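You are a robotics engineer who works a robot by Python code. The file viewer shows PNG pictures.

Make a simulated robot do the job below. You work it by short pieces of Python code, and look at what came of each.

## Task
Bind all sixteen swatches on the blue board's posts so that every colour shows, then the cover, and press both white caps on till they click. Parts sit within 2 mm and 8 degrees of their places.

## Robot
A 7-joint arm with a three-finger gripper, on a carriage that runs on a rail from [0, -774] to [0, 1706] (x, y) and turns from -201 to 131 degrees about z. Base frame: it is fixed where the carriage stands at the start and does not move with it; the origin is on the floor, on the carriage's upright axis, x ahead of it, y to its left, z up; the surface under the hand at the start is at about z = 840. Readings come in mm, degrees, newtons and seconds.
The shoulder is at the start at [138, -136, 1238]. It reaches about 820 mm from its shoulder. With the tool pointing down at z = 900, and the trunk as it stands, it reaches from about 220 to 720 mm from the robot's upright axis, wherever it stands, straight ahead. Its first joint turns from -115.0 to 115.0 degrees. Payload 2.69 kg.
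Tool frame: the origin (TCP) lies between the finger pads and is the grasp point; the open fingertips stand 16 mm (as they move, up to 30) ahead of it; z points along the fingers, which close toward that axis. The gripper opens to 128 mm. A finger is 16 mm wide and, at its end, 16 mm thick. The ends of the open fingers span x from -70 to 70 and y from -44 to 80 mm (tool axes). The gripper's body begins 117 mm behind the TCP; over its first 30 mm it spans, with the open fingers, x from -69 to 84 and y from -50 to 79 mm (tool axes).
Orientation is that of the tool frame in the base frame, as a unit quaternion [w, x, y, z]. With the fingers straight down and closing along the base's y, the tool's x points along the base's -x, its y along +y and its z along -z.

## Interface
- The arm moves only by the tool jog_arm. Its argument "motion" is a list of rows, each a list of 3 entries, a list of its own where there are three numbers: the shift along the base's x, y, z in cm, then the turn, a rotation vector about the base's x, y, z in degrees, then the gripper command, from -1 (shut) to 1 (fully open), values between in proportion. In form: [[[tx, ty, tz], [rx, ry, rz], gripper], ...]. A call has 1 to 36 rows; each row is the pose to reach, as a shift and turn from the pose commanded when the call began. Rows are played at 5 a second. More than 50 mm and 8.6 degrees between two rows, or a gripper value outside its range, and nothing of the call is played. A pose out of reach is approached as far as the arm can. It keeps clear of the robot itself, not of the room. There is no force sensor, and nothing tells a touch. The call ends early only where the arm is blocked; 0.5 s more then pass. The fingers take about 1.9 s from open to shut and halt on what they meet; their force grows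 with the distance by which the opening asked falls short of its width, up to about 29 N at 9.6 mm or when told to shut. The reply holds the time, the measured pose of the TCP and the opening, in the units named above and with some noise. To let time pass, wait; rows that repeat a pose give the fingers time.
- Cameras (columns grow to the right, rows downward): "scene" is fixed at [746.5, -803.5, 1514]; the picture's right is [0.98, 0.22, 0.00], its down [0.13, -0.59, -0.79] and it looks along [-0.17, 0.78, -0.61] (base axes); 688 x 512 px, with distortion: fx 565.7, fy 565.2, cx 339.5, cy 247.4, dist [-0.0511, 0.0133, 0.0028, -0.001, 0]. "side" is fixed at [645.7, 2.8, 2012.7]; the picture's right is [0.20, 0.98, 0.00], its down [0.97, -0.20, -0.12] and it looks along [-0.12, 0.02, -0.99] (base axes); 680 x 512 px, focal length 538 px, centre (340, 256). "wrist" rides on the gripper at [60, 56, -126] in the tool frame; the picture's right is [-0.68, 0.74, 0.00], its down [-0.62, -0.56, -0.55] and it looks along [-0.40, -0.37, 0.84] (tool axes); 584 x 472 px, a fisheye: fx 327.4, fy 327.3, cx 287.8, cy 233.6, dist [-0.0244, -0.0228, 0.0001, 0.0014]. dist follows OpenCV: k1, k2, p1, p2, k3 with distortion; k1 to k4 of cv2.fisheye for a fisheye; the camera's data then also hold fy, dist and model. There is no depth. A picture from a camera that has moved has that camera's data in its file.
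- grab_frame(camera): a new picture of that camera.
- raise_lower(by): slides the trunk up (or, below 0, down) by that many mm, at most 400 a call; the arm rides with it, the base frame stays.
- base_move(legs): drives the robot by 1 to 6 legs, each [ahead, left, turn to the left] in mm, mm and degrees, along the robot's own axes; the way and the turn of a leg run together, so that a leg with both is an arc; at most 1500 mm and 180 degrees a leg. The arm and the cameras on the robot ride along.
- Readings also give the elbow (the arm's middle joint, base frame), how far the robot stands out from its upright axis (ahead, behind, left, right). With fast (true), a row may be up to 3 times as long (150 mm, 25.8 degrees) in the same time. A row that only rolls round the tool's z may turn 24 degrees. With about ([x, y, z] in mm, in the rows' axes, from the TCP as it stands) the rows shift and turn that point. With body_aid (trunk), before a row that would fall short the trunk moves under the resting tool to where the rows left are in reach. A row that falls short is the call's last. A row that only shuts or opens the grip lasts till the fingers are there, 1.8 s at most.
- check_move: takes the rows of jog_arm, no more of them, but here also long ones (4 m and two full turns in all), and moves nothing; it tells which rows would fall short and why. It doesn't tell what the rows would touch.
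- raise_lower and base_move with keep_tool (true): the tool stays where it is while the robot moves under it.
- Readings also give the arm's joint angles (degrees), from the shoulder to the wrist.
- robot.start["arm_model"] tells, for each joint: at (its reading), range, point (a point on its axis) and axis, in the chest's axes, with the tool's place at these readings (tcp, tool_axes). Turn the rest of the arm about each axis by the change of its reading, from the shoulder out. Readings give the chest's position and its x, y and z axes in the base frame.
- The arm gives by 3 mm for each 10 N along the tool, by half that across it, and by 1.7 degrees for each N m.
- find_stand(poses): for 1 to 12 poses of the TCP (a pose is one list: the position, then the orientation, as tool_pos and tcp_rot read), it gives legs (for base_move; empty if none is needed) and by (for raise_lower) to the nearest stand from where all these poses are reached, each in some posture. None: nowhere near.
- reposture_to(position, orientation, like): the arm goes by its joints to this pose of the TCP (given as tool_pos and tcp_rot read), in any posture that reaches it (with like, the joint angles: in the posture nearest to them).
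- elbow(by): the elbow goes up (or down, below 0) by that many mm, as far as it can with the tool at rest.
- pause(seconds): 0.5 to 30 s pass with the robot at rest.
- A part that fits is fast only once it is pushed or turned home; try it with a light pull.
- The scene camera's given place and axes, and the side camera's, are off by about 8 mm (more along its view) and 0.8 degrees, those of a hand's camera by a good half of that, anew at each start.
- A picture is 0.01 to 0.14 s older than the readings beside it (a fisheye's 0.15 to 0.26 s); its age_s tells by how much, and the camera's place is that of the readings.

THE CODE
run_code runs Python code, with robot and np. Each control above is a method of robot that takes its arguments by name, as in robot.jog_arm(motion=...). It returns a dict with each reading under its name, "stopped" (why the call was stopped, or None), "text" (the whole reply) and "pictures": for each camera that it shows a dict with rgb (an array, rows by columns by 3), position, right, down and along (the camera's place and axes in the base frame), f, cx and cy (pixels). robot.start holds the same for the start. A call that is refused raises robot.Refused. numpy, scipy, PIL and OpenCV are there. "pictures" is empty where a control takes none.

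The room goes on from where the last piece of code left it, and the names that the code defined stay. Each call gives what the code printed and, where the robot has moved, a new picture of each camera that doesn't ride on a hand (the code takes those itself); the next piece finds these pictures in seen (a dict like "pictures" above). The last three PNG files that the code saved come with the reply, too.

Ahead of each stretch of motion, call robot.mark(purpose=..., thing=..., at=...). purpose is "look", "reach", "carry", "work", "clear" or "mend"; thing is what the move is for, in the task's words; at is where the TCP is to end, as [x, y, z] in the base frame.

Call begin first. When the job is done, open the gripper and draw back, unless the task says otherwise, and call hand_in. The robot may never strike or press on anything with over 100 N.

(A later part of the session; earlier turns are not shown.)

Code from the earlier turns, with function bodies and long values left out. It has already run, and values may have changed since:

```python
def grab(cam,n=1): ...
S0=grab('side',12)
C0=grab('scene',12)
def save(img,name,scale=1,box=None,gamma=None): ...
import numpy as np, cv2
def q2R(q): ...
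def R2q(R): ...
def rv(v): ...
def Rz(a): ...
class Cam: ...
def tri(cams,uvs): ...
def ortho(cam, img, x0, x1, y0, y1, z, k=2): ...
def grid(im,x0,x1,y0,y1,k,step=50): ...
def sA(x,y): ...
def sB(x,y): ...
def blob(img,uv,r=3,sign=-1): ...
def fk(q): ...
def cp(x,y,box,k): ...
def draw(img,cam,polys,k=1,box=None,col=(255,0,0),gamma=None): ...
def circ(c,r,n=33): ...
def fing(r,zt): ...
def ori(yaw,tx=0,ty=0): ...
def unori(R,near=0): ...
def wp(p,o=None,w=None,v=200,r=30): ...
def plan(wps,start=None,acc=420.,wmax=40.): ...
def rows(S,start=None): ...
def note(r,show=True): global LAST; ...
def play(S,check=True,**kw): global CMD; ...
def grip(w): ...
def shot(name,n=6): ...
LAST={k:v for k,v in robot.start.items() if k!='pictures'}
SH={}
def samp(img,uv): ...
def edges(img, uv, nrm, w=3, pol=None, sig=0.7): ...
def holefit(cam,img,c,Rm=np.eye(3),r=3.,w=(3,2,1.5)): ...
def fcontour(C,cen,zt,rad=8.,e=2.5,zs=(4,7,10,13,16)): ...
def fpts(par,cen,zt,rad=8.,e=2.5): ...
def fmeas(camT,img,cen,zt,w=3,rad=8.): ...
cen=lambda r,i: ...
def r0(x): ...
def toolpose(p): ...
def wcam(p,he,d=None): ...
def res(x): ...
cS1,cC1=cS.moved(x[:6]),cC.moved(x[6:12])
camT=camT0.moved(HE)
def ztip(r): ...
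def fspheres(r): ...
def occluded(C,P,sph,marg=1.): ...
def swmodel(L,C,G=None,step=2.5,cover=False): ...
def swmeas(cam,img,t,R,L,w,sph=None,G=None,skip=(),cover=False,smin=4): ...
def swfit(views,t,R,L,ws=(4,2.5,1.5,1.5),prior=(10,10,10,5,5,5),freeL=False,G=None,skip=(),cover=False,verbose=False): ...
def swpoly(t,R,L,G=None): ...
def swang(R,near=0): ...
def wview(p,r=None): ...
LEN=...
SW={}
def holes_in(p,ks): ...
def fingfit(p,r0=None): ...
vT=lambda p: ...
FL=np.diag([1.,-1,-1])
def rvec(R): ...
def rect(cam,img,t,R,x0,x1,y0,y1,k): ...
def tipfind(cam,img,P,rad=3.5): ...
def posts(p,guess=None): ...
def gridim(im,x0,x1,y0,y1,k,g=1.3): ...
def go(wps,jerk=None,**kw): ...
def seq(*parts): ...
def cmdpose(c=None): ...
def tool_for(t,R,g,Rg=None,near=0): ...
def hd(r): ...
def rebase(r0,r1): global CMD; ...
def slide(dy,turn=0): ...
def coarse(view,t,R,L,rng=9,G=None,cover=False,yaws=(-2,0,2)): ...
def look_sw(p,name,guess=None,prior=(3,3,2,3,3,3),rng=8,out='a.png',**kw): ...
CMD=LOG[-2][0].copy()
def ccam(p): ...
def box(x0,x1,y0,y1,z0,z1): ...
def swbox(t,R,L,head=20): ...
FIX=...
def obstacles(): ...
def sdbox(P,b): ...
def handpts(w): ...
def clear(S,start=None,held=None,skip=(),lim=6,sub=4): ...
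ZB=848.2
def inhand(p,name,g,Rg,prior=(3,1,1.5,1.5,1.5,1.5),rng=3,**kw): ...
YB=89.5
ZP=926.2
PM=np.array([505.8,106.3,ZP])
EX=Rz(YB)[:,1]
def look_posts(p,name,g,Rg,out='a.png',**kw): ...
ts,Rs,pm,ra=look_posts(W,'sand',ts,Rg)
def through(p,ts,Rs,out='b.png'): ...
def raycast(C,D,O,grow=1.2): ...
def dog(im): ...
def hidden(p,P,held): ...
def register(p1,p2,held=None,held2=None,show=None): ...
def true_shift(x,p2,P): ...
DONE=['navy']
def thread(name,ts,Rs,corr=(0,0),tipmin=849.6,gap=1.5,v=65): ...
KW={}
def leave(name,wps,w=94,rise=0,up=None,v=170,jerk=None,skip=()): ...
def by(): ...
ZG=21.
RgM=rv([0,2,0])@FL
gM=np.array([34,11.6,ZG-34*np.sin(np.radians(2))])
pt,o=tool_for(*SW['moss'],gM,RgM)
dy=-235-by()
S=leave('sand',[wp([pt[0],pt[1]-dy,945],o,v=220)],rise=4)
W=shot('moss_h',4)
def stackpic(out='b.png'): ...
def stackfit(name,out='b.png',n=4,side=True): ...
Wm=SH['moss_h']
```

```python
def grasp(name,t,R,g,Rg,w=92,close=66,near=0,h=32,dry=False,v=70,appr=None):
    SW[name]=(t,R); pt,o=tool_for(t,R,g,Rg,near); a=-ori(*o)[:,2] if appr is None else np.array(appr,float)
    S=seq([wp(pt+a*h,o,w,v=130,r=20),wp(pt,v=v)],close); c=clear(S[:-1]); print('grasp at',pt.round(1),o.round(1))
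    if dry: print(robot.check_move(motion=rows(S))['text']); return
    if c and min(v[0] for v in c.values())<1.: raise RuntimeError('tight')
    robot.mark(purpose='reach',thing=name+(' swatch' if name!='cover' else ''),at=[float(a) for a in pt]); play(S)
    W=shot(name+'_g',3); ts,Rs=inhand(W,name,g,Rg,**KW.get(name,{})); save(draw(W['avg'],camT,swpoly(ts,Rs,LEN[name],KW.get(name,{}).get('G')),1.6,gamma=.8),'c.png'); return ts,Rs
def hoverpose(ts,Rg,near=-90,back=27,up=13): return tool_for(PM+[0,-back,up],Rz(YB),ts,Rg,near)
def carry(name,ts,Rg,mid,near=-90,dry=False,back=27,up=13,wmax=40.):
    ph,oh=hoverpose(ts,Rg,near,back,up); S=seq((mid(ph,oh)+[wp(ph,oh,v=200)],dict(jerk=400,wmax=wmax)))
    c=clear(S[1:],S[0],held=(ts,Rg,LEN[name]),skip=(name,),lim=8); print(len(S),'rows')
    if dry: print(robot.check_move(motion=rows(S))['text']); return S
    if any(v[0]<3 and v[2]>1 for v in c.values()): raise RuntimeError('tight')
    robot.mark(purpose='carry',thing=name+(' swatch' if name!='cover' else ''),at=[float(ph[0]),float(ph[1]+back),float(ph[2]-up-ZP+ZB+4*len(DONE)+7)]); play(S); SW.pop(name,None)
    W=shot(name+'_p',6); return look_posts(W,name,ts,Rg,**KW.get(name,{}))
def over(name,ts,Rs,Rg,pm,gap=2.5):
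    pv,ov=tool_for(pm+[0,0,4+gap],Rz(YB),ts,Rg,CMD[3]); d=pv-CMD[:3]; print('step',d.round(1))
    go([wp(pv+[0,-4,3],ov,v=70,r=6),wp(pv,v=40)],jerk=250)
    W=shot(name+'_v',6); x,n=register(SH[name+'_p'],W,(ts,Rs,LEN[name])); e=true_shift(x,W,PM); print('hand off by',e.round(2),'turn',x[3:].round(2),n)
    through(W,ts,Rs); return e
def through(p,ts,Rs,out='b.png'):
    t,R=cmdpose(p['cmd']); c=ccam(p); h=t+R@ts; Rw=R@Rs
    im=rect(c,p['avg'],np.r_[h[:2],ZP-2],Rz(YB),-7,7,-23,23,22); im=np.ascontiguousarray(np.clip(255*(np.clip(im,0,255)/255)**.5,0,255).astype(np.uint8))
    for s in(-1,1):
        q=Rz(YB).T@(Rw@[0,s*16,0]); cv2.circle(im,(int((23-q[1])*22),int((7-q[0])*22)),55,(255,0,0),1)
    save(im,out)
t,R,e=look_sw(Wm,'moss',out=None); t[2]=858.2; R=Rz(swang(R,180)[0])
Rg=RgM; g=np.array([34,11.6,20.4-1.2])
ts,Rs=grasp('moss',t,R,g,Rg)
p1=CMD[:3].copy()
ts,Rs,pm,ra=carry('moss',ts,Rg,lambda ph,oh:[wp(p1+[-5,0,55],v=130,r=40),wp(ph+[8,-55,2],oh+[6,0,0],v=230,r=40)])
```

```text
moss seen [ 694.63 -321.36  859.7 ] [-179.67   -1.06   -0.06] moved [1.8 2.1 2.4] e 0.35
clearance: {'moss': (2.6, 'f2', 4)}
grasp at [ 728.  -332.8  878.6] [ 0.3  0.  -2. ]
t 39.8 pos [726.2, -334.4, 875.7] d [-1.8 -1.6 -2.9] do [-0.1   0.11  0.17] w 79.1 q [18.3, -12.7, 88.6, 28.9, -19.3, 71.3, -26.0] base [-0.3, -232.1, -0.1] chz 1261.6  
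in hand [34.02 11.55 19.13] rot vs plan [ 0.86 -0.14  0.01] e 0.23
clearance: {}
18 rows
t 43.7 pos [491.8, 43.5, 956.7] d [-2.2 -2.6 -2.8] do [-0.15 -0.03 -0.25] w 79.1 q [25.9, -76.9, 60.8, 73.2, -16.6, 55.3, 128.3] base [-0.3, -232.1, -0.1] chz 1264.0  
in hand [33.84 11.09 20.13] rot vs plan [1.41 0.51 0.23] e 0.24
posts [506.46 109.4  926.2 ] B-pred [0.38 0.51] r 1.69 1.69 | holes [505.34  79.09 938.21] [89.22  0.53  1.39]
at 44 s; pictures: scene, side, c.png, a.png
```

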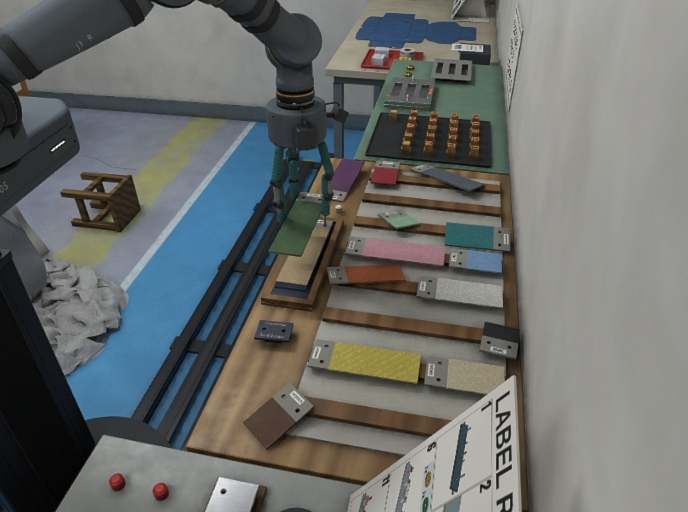

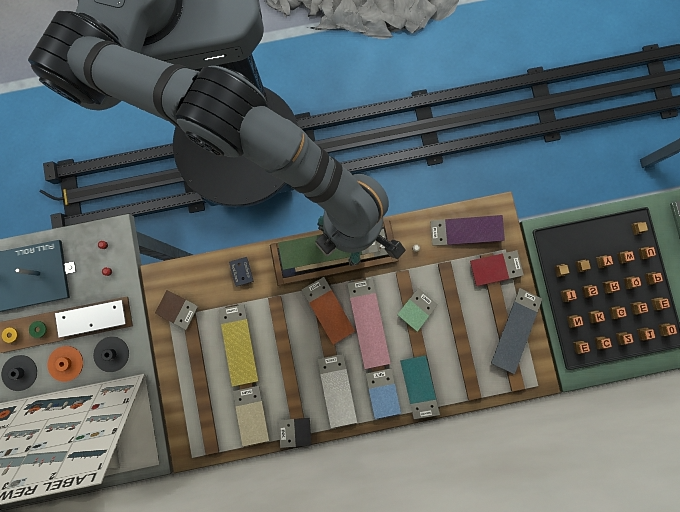

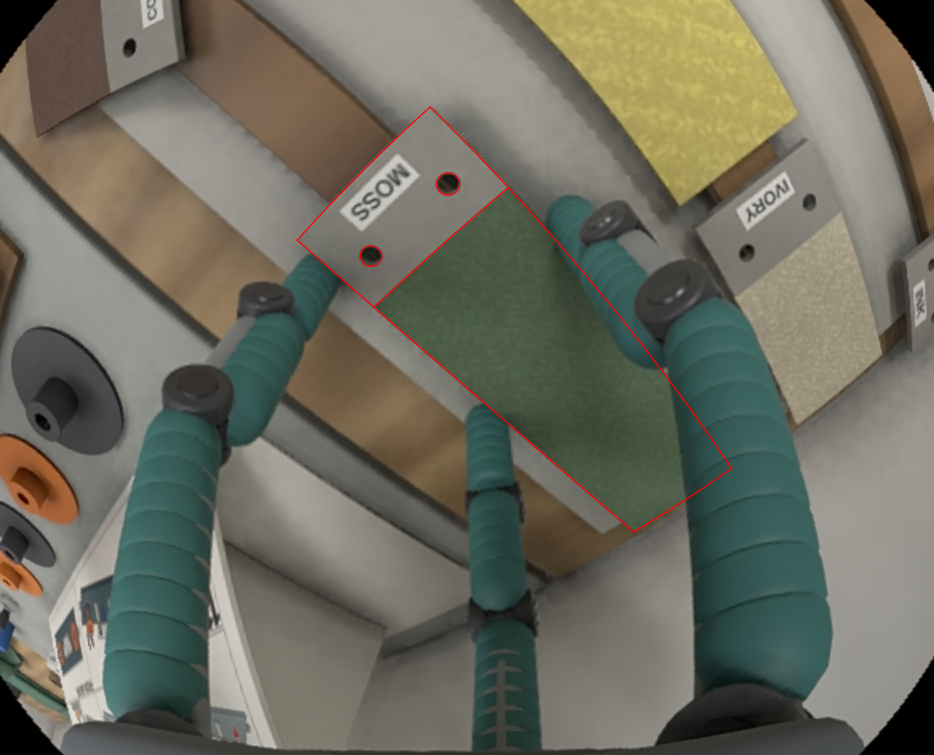

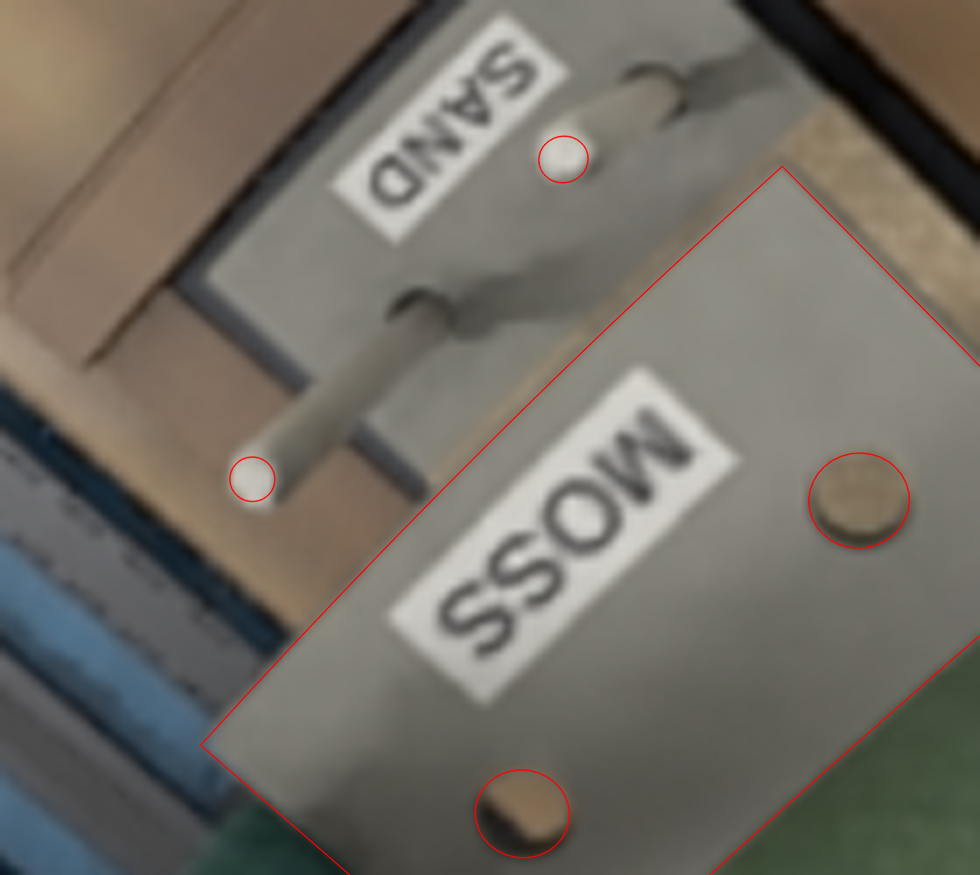

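```python
def look_posts(p,name,g,Rg,out='a.png',**kw):
    global ZE
    ts,Rs=inhand(p,name,g,Rg,**kw); c=ccam(p); t,R=cmdpose(p['cmd']); dzr=p['read']['tool_pos'][2]-p['cmd'][2]
    zr=ZP+1.0-.7*dzr
    a,ra=tipfind(c,p['avg'],np.r_[(PM+16*EX)[:2],zr]); b,rb=tipfind(c,p['avg'],a-32*EX,rad=1.)
    db=(b-a+32*EX)[:2]; okB=1.25<rb<1.95 and abs(db[1])<.9
    zs=c.pos[2]-(c.pos[2]-zr)*32/np.linalg.norm(a-b); ZE=.65*zs+.35*zr if okB else zr
    a,b=c.onz(c.proj(a),ZE),c.onz(c.proj(b),ZE); pm=(a+b)/2 if okB else a-16*EX
    print('posts',pm.round(2),'z by reading/spacing',round(zr,1),round(zs,1),'B-pred',db.round(2),okB,'r',round(float(ra),2),round(float(rb),2),'| holes',(t+R@ts).round(2),swang(R@Rs,90))
    if out:
        uv=c.proj(np.array([a,b,t+R@ts])); m=uv.mean(0).astype(int); bx=(max(m[0]-70,0),max(m[1]-60,0),m[0]+70,m[1]+65)
        save(draw(p['avg'],c,[t+P@R.T for P in swpoly(ts,Rs,LEN[name],kw.get('G'))]+[circ(pm+16*EX,1.7),circ(pm-16*EX,1.7)],6,bx,gamma=.8),out)
    return ts,Rs,pm,ra
def through(p,ts,Rs,out='b.png'):
    t,R=cmdpose(p['cmd']); c=ccam(p); h=t+R@ts; Rw=R@Rs
    im=rect(c,p['avg'],np.r_[h[:2],ZE-2.5],Rz(YB),-7,7,-23,23,22); im=np.ascontiguousarray(np.clip(255*(np.clip(im,0,255)/255)**.5,0,255).astype(np.uint8))
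    for s in(-1,1):
        q=Rz(YB).T@(Rw@[0,s*16,0]); cv2.circle(im,(int((23-q[1])*22),int((7-q[0])*22)),55,(255,0,0),1)
    save(im,out)
def thread(name,ts,Rs,corr=(0,0),v=65,gap=.8,out='c.png'):
    t,R=cmdpose(); h=t+R@ts; P,r,lab=handpts(LAST['grip_width']); low=((t+P@R.T)[:,2]-r).min(); top=ZB+4*len(DONE)+(ZE-ZP-1.)
    dz=max(top+4+1-h[2],top+gap-low); p=t+[corr[0],corr[1],0]; pf=p+[0,0,dz]; d0=h[2]-4-ZE
    robot.mark(purpose='carry',thing=name+(' swatch' if name!='cover' else ''),at=[float(a) for a in pf])
    w=[wp(p+[0,0,-min(1.5,d0*.6)],v=20,r=1),wp(p+[0,0,max(-d0-5,dz+1)],v=20,r=2)]
    if dz<-d0-16: w+=[wp(pf+[0,0,5],v=v,r=3)]
    play(seq(w+[wp(pf,v=25)]))
    W=shot(name+'_t',3); t2,R2=inhand(W,name,ts,Rs,rng=0,skip=('h0','h1'),**KW.get(name,{})); print('slip',(t2-ts).round(1)); save(W['avg'],out,1.6,gamma=.8)
    return np.linalg.norm(t2-ts)
ts,Rs,pm,ra=look_posts(SH['moss_p'],'moss',ts,Rg)
e=over('moss',ts,Rs,Rg,pm)
```

```text
in hand [33.84 11.09 20.13] rot vs plan [1.41 0.51 0.23] e 0.24
posts [507.43 109.57 929.41] z by reading/spacing 929.2 929.5 B-pred [0.08 0.5 ] True r 1.66 1.66 | holes [505.34  79.09 938.2 ] [89.22  0.53  1.4 ]
step [ 2.1 30.5 -2.3]
t 45.0 pos [493.6, 74.0, 955.1] d [-2.4 -2.5 -2.1] do [-0.15  0.05 -0.33] w 79.1 q [20.0, -72.7, 62.9, 68.6, -17.4, 58.4, 128.8] base [-0.3, -232.1, -0.1] chz 1264.0  
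hand off by [0.23 1.65 0.86] turn [ 0.21 -0.14 -0.05] 15090
at 45 s; pictures: scene, side, a.png, b.png
```

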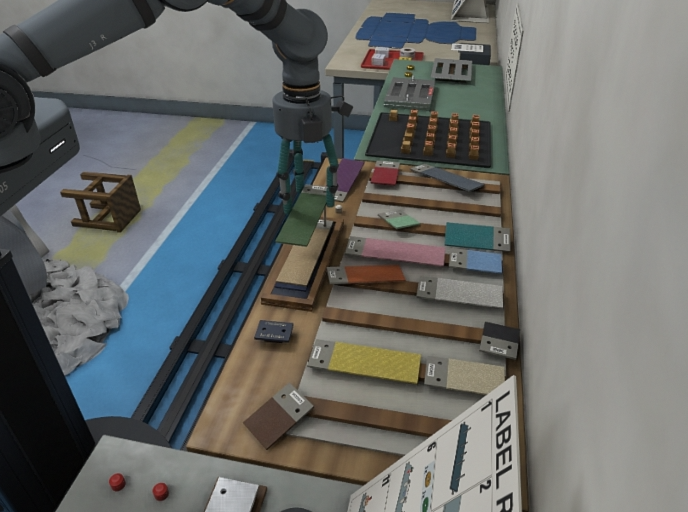

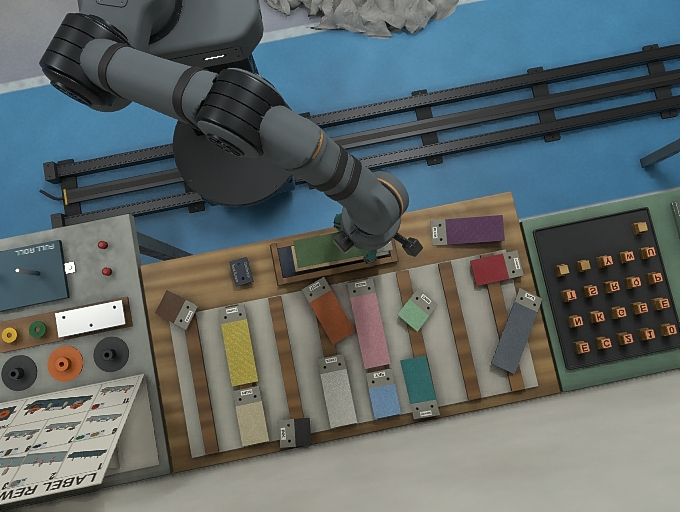

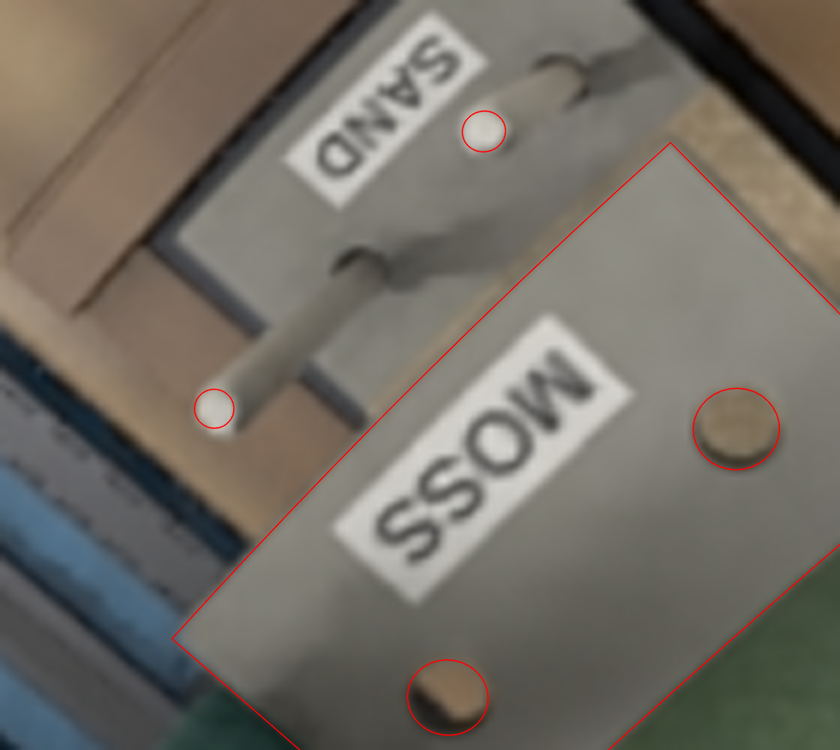

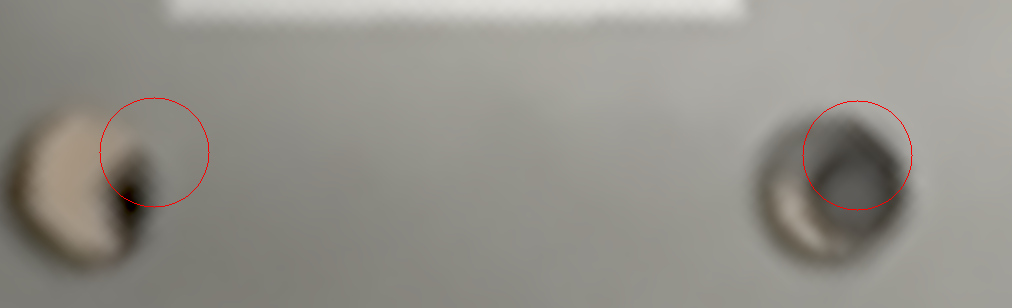

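```python
sl=thread('moss',ts,Rs,(-.2,-1.6))
```

```text
t 46.9 pos [494.7, 72.4, 887.3] d [-1.1 -2.5 -1.3] do [ 0.01  0.14 -0.25] w 79.1 q [19.3, -71.6, 72.6, 65.7, -14.9, 50.0, 131.0] base [-0.3, -232.1, -0.1] chz 1265.1  
in hand [34.05 11.52 19.18] rot vs plan [-0.47 -0.68 -0.28] e 0.21
slip [ 0.2  0.4 -1. ]
at 47 s; pictures: scene, side, c.png
```

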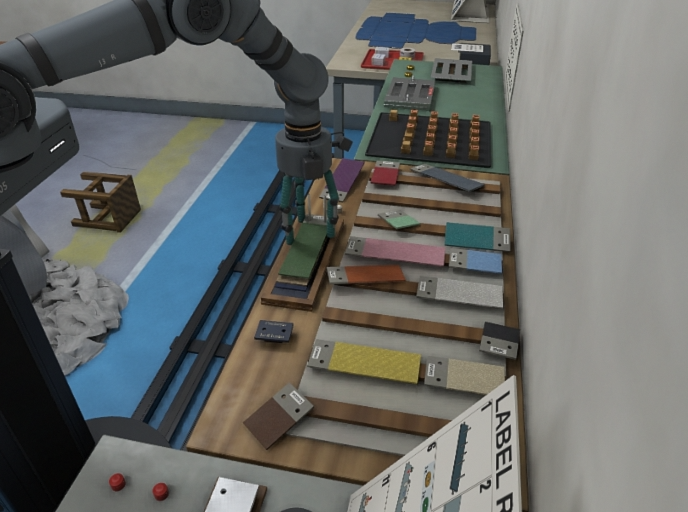

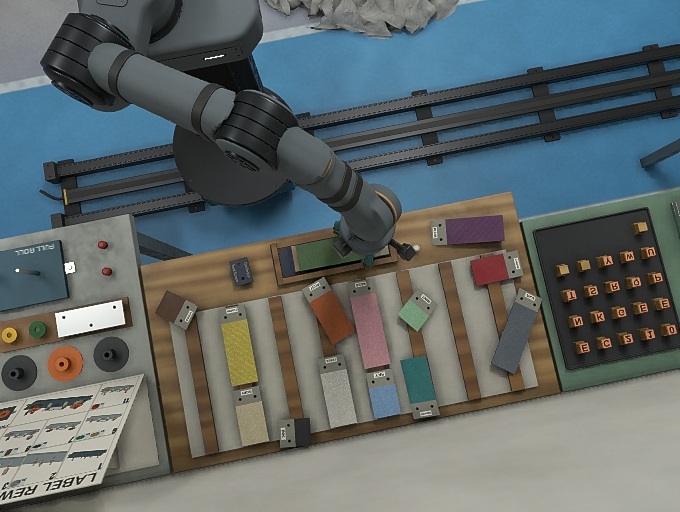

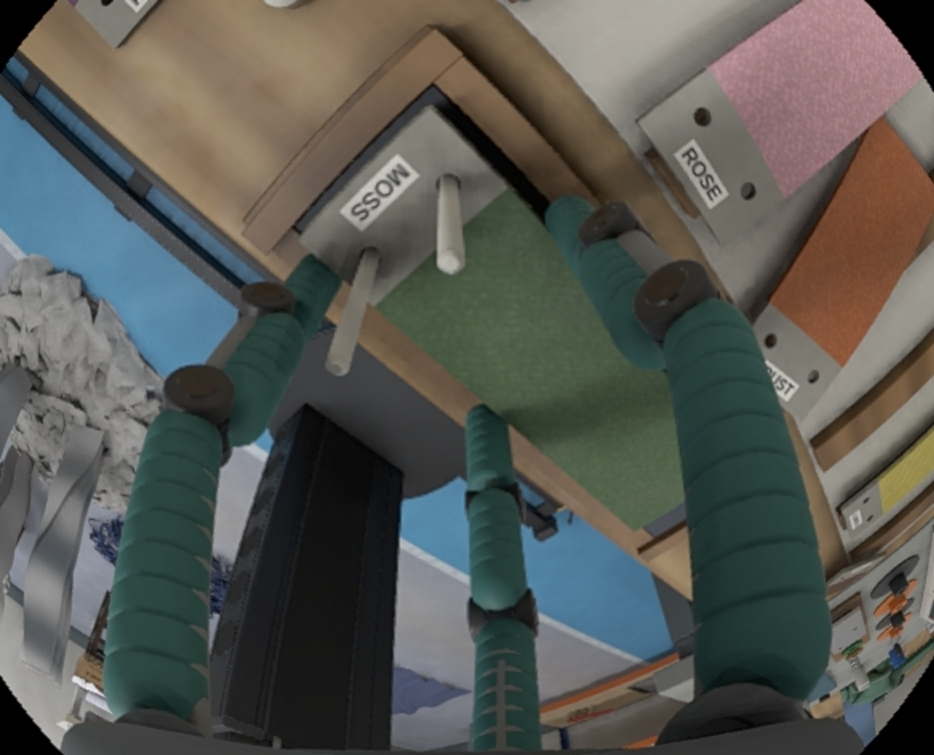

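```python
def goto_next(prev,name,g,Rg,near=0,dy=0,rise=0,hz=68,w=94,w2=None,dry=False,via=None,guess=None,up=None,look=True,wmax=40.):
    pt,o=tool_for(*(guess or SW[name]),g,Rg,near); a=-ori(*o)[:,2]; ph=pt+a*hz-[0,dy,0]; p0=CMD[:3].copy()
    pre=[[wp(p0+[0,0,rise],v=40)]] if rise else []
    if prev not in DONE: DONE.append(prev)
    SW.pop(prev,None)
    S=seq(*pre,w,([wp([p0[0],p0[1],up or 972],v=170,r=22)]+(via(ph,o) if via else [])+[wp(ph,o,w2,v=220)],dict(jerk=None if dy else 700,wmax=wmax))); k=len(pre)+(0 if not pre else len(plan(pre[0]))-1)+1
    c=clear(S[k:],S[k-1],lim=6); print(len(S),'rows; target',pt.round(1),o.round(1))
    if dry: print(robot.check_move(motion=rows(S))['text']); DONE.remove(prev); return
    if any(v[0]<2 and kk!='stack' for kk,v in c.items()): raise RuntimeError('tight')
    t=robot.check_move(motion=rows(S[:36]))['text']
    if 'every row' not in t: raise RuntimeError(t)
    robot.mark(purpose='clear',thing=prev+(' swatch' if prev!='cover' else ''),at=[float(a) for a in S[k-1][:3]]); play(S[:k],check=False)
    robot.mark(purpose='reach',thing=name+(' swatch' if name!='cover' else ''),at=[float(a) for a in pt]); play(S[k:])
    if dy: slide(dy)
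    if look:
        W=shot(name+'_h',4); return look_sw(W,name,**KW.get(name,{}))
Rg=FL; g=np.array([61,11.6,20.8])
t,R,e=goto_next('moss','rose',g,Rg)
stackfit('moss',side=False)
```

```text
clearance: {'stack': (4.1, 'f2', 0)}
18 rows; target [659.2  41.6 878.1] [0.1 0.  0. ]
t 47.7 pos [493.0, 74.0, 884.2] d [-2.8 -0.9 -4.4] do [ 0.01 -0.11 -0.33] w 93.9 q [20.4, -73.1, 73.5, 63.7, -15.9, 51.7, 131.1] base [-0.4, -232.0, -0.1] chz 1263.2  
t 51.6 pos [657.2, 40.9, 943.9] d [-2.  -0.7 -2.2] do [-0.19  0.34 -0.23] w 93.9 q [-4.2, -26.7, 76.7, 39.7, -20.6, 74.6, 10.0] base [-0.3, -232.1, -0.1] chz 1263.3  
rose seen [600.3   53.15 857.51] [-179.42   -0.66   -0.65] moved [2.1 0.1 0.2] e 0.24
moss on stack [506.1 106.4 860.6] [89.45 -0.03  0.01] expected z 860.2 e 0.3
at 52 s; pictures: scene, side, a.png, b.png
```

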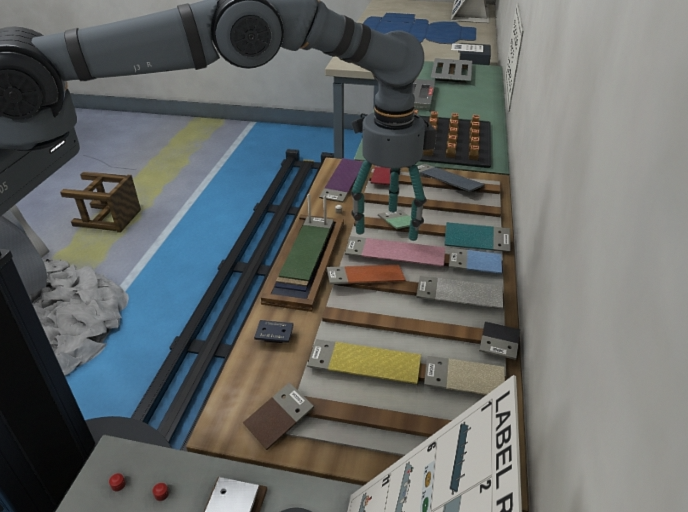

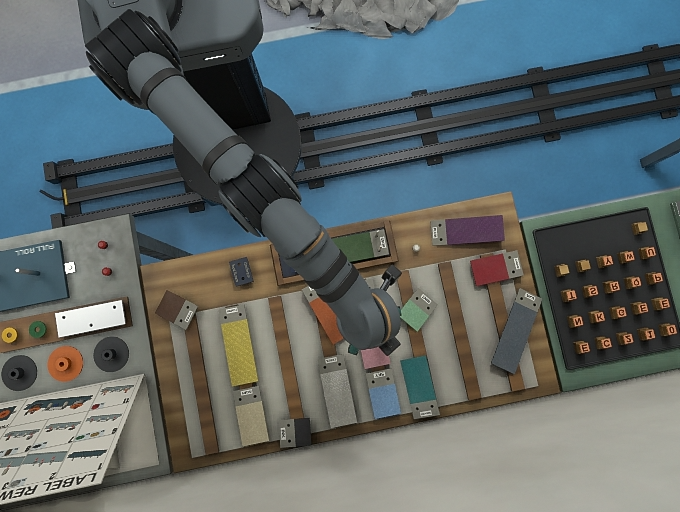

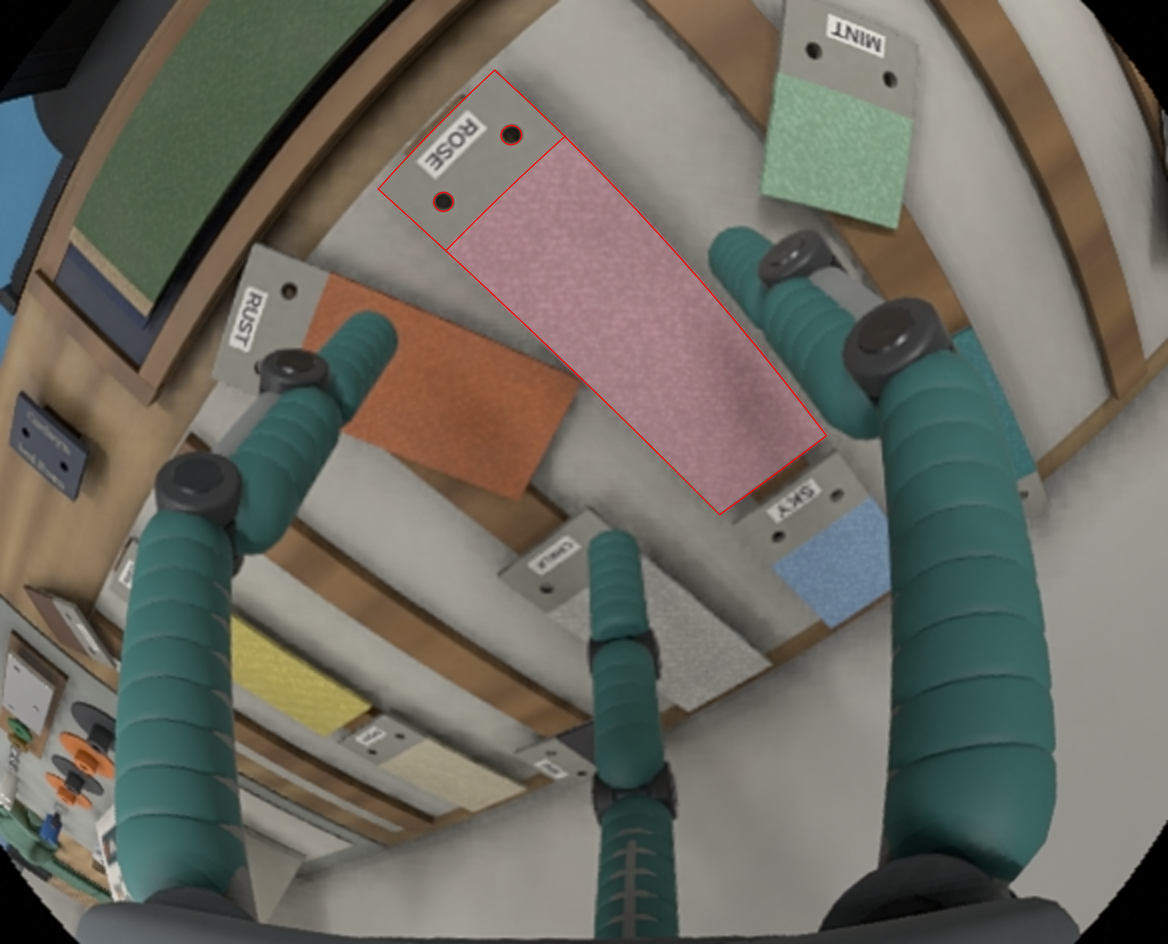

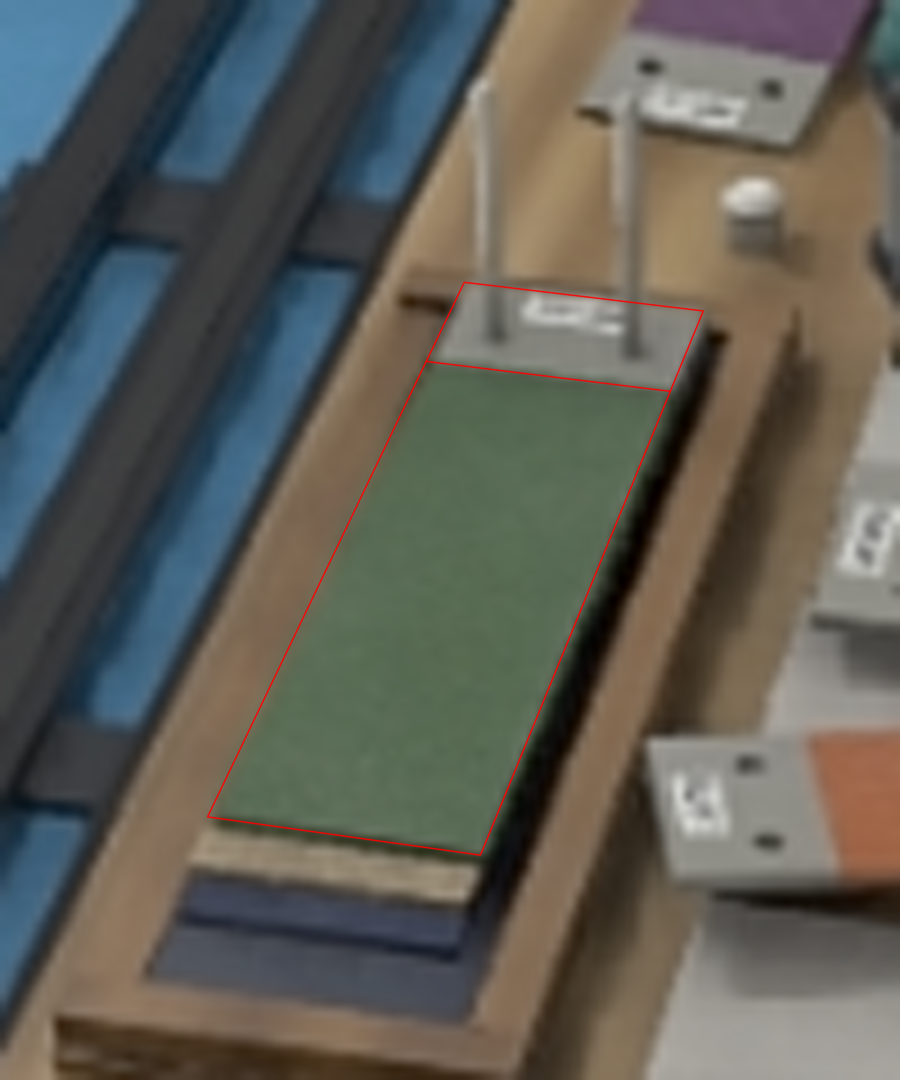

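```python
def flatten(t,R,w=.5):
    t=t.copy(); t[2]=w*t[2]+(1-w)*(857.3-.5*(LAST['tool_pos'][2]-CMD[2])); return t,Rz(swang(R,180)[0])
t,R=flatten(t,R)
ts,Rs=grasp('rose',t,R,g,Rg)
p1=CMD[:3].copy()
ts,Rs,pm,ra=carry('rose',ts,Rg,lambda ph,oh:[wp(p1+[0,0,60],v=130,r=40),wp(ph+[35,-25,8],oh+[18,0,0],v=220,r=40)],up=15)
assert abs(pm[0]-505.8)<4 and abs(pm[1]-106.3)<5 and 1.2<ra<2
e=over('rose',ts,Rs,Rg,pm)
```

```text
clearance: {'rose': (2.6, 'f2', 4)}
grasp at [661.4  42.2 878.8] [0.6 0.  0. ]
t 53.6 pos [659.4, 39.7, 876.2] d [-2.  -2.5 -2.6] do [-0.12  0.23  0.  ] w 79.1 q [-10.0, -19.0, 87.7, 31.8, -19.3, 71.1, 8.5] base [-0.3, -232.1, -0.1] chz 1263.3  
in hand [61.   11.5  20.85] rot vs plan [ 2.53 -0.72 -0.17] e 0.21
clearance: {}
16 rows
t 57.0 pos [490.8, 15.2, 961.3] d [-3.  -3.2 -0.7] do [-0.23 -0.   -0.16] w 79.1 q [30.5, -78.7, 56.7, 80.6, -13.2, 49.7, 125.9] base [-0.3, -232.1, -0.1] chz 1260.3  
in hand [60.87 11.39 20.56] rot vs plan [ 1.66 -0.61 -0.07] e 0.27
posts [507.51 110.24 927.72] z by reading/spacing 927.7 923.0 B-pred [-0.9   0.15] False r 1.44 1.99 | holes [505.69  79.17 941.48] [89.57 -0.6   1.66]
step [ 1.8 31.1 -7.3]
t 58.5 pos [493.3, 46.6, 952.6] d [-2.3 -2.9 -2.2] do [-0.07 -0.08 -0.08] w 79.1 q [25.0, -75.1, 59.7, 75.8, -13.8, 51.9, 127.1] base [-0.3, -232.1, -0.1] chz 1260.3  
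hand off by [ 0.57  1.3  -0.48] turn [ 0.01 -0.06 -0.33] 11591
at 59 s; pictures: scene, side, c.png, a.png, b.png
```

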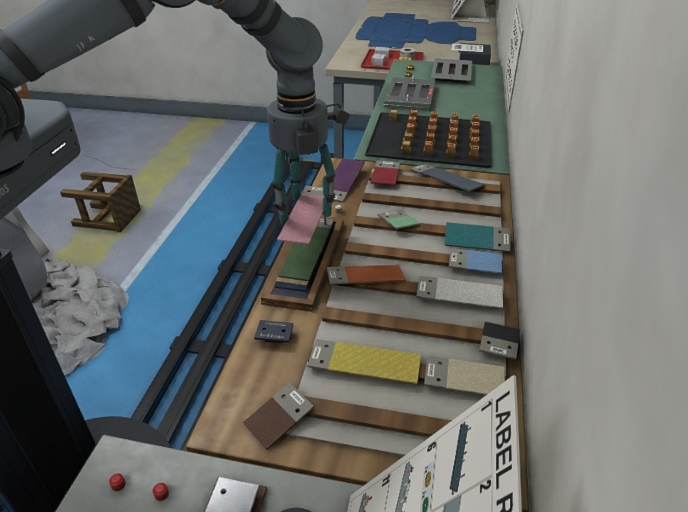

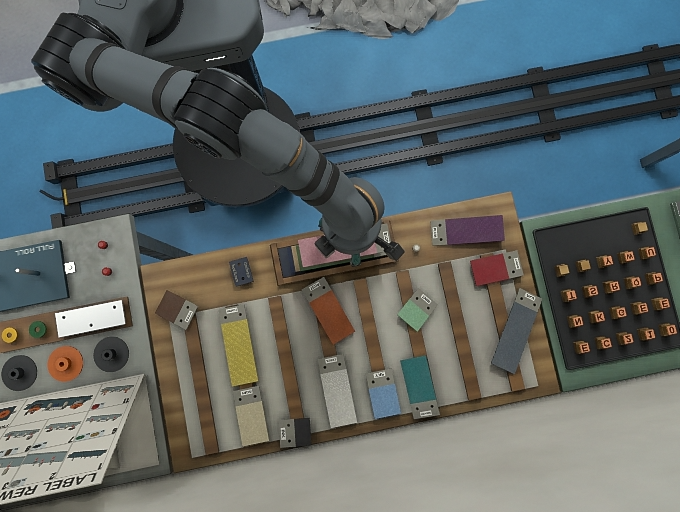

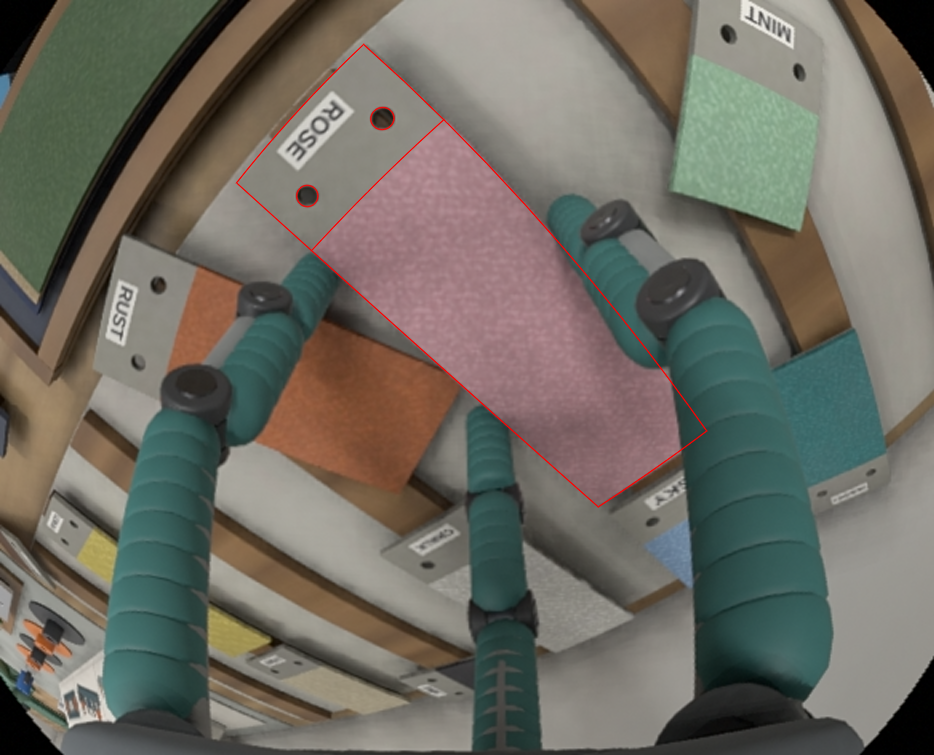

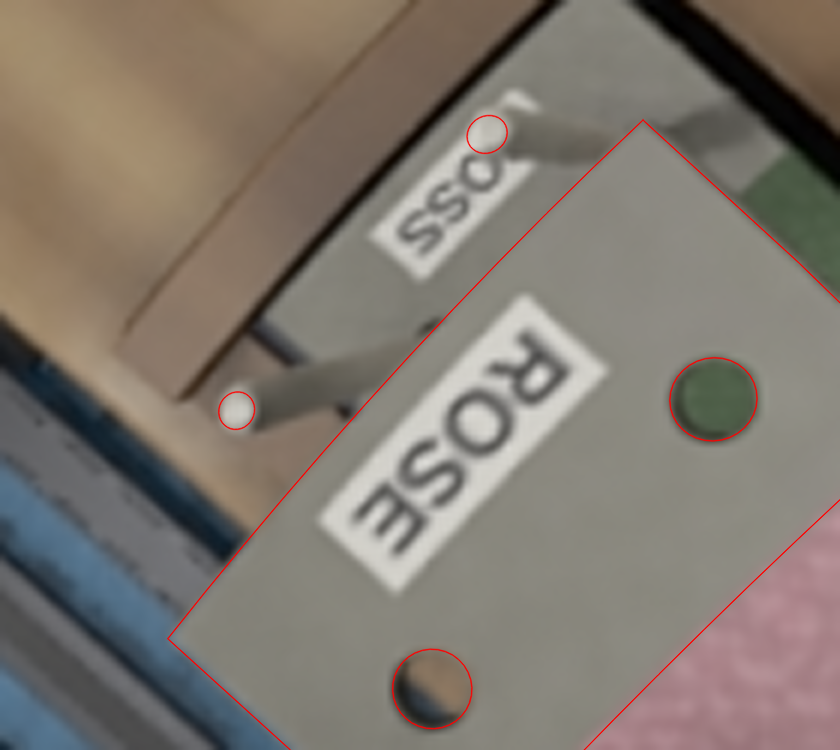

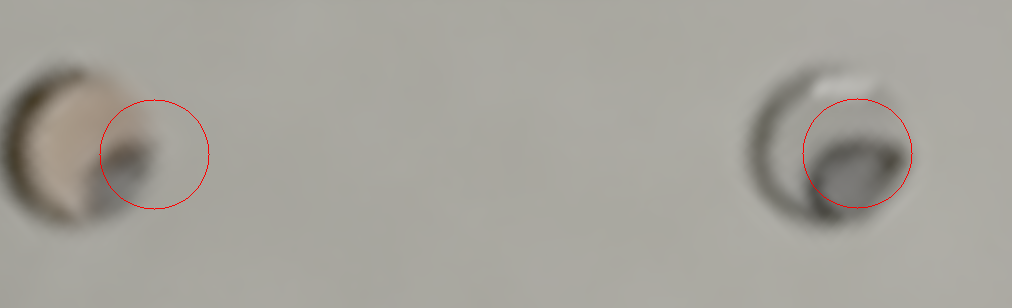

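```python
sl=thread('rose',ts,Rs,(-.3,-1.55))
t,R=SW['slate']
o=swfit([(cS1,S0['avg'],None),(cC1,C0['avg'],None),(ccam(SH['sand_h']),SH['sand_h']['avg'],None)],t,R,175,ws=(2.5,2,1.5,1.2),prior=(2,2,2,4,4,3)); print(o[0].round(1),swang(o[1],143),o[3])
t,R=o[:2]
for P in [[20,28,-4],[20,-28,-4],[-155,28,-4],[-155,-28,-4]]: print((t+R@P).round(1))
C2=grab('scene',6); save(C2['avg'],'a.png',11,(365,145,505,215),.8)
save(SH['sand_g']['avg'],'b.png',2,gamma=.8)
```

```text
t 60.4 pos [492.9, 46.3, 888.8] d [-2.4 -1.6 -0.5] do [-0.23 -0.   -0.32] w 79.1 q [24.9, -75.2, 68.4, 72.9, -12.0, 44.8, 129.5] base [-0.3, -232.1, -0.1] chz 1255.9  
in hand [60.88 11.59 20.23] rot vs plan [0.34 0.2  0.03] e 0.27
slip [ 0.   0.2 -0.3]
[695.1 401.3 848.4] [143.69  -9.94  -0.65] 0.57179193676068
[662.5 390.  845.9]
[695.7 434.5 838.5]
[803.4 288.1 865.4]
[836.6 332.6 858. ]
at 60 s; pictures: scene, side, c.png, a.png, b.png
```

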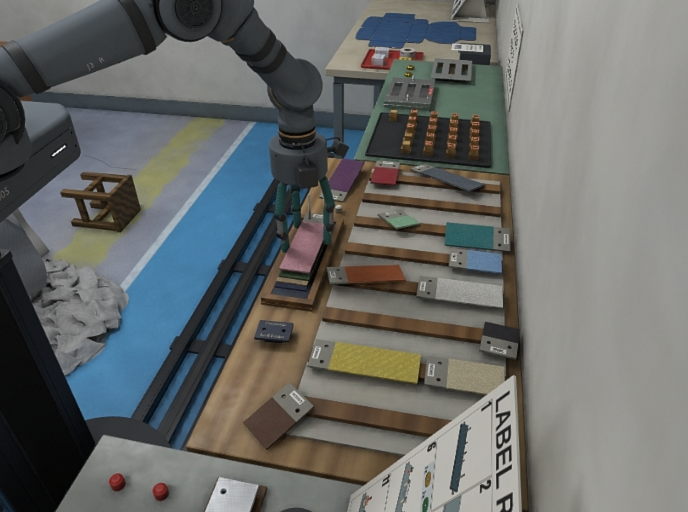

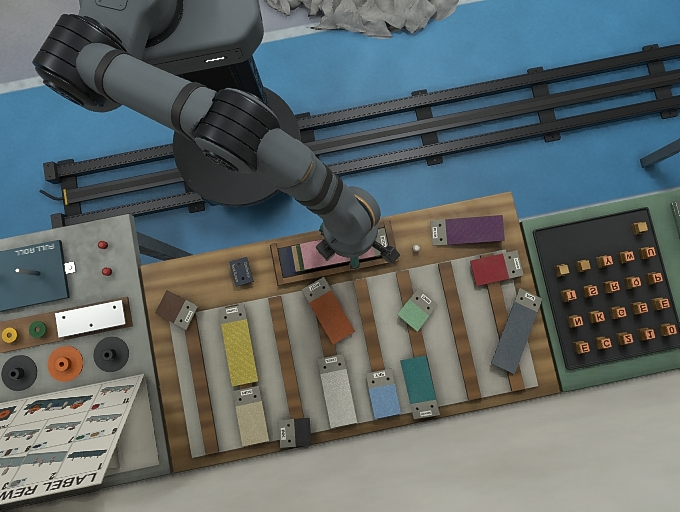

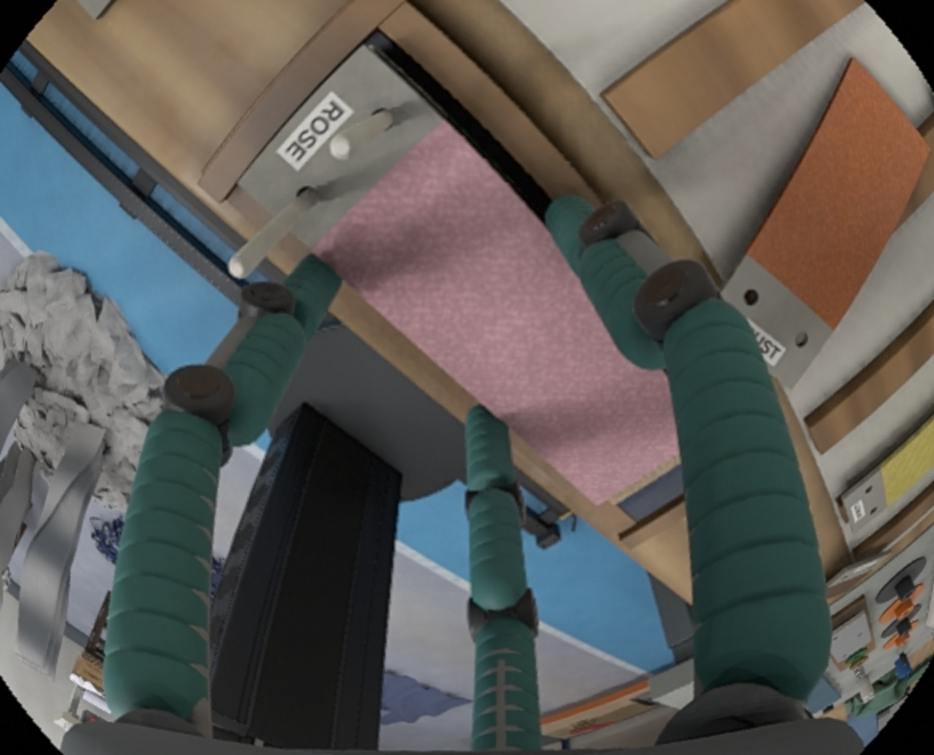

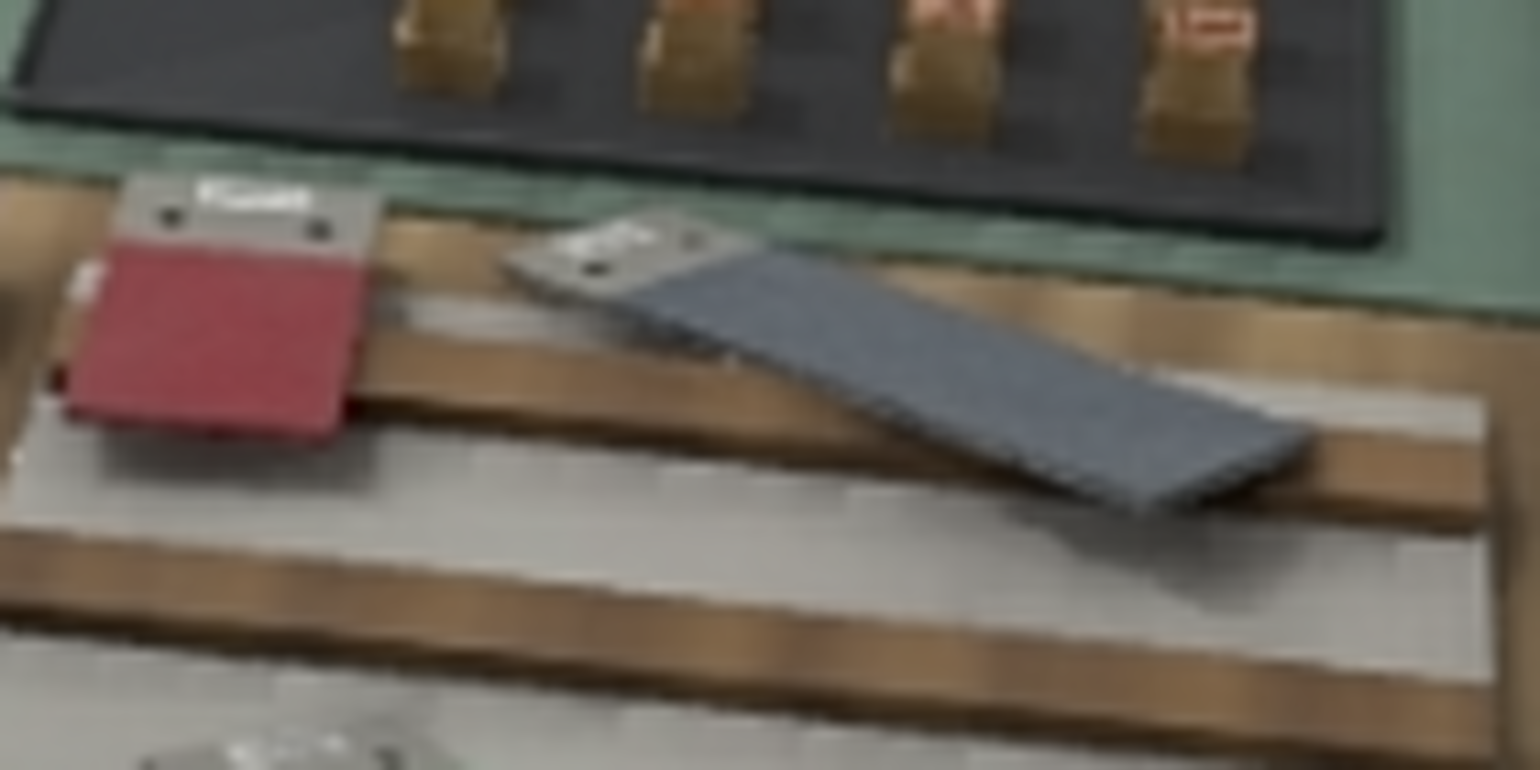

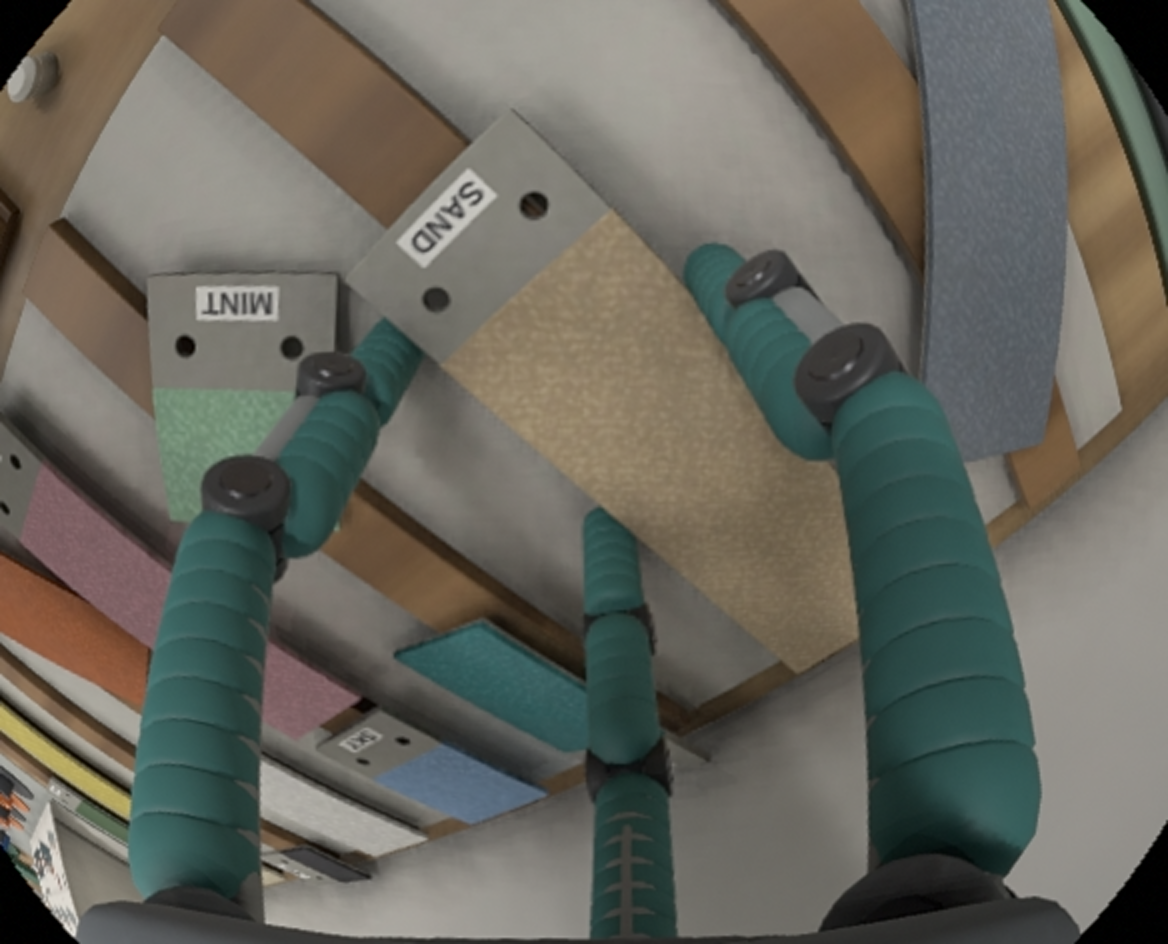

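```python
SW['slate']=(o[0]+[0,0,0],rv([-10.2,0,0])@Rz(143.6))
t,R=SW['slate']
Rt=rv([0,-2.5,0])@R@FL; Rg=Rt.T@R; g=np.array([54,11.6,19.6])
pt,oo=tool_for(t,R,g,Rg); print(pt,oo,rvec(Rg@FL))
for w_ in (94,80):
    P=np.array([np.r_[cen(w_/2+8,i),ztip(w_/2+8)] for i in range(3)]); print(w_,((pt+P@Rt.T-t)@R).round(1).tolist(),(pt+P@Rt.T).round(1).tolist())
FIX['bench']=box(520,900,426,900,800,842); FIX['tray']=box(545,850,445,900,800,870)
st=np.r_[pt-Rt[:,2]*40,oo,94]
clear(np.array([np.r_[pt,oo,94],np.r_[pt,oo,84]]),st)
print(robot.find_stand(poses=[list(pt)+R2q(Rt)])['text'])
```

```text
[730.50656334 364.07677968 876.59138613] [-36.62315418 -10.20320979  -2.47352704] [ 1.46010065  1.98043235 -0.44271185]
94 [[-54.5, -43.1, -2.8], [-6.3, 39.0, -6.6], [-101.5, 39.8, -3.3]] [[764.5, 403.2, 845.2], [677.0, 365.6, 848.2], [753.2, 310.0, 861.5]]
80 [[-54.5, -36.2, -5.2], [-12.4, 35.5, -8.5], [-95.5, 36.2, -5.7]] [[760.4, 397.2, 843.8], [684.1, 364.4, 846.4], [750.6, 315.9, 858.0]]
clearance: {'slate': (0.6, 'f2', 1), 'table': (4.0, 'f1', 1), 'mat': (3.7, 'f2', 1), 'rail7': (4.6, 'f3', 1)}
legs: [[-1.0, 602.4, 0.0], [0.0, 0.0, 15.0]]
by: -100.0
at 60 s; pictures: scene, side
```

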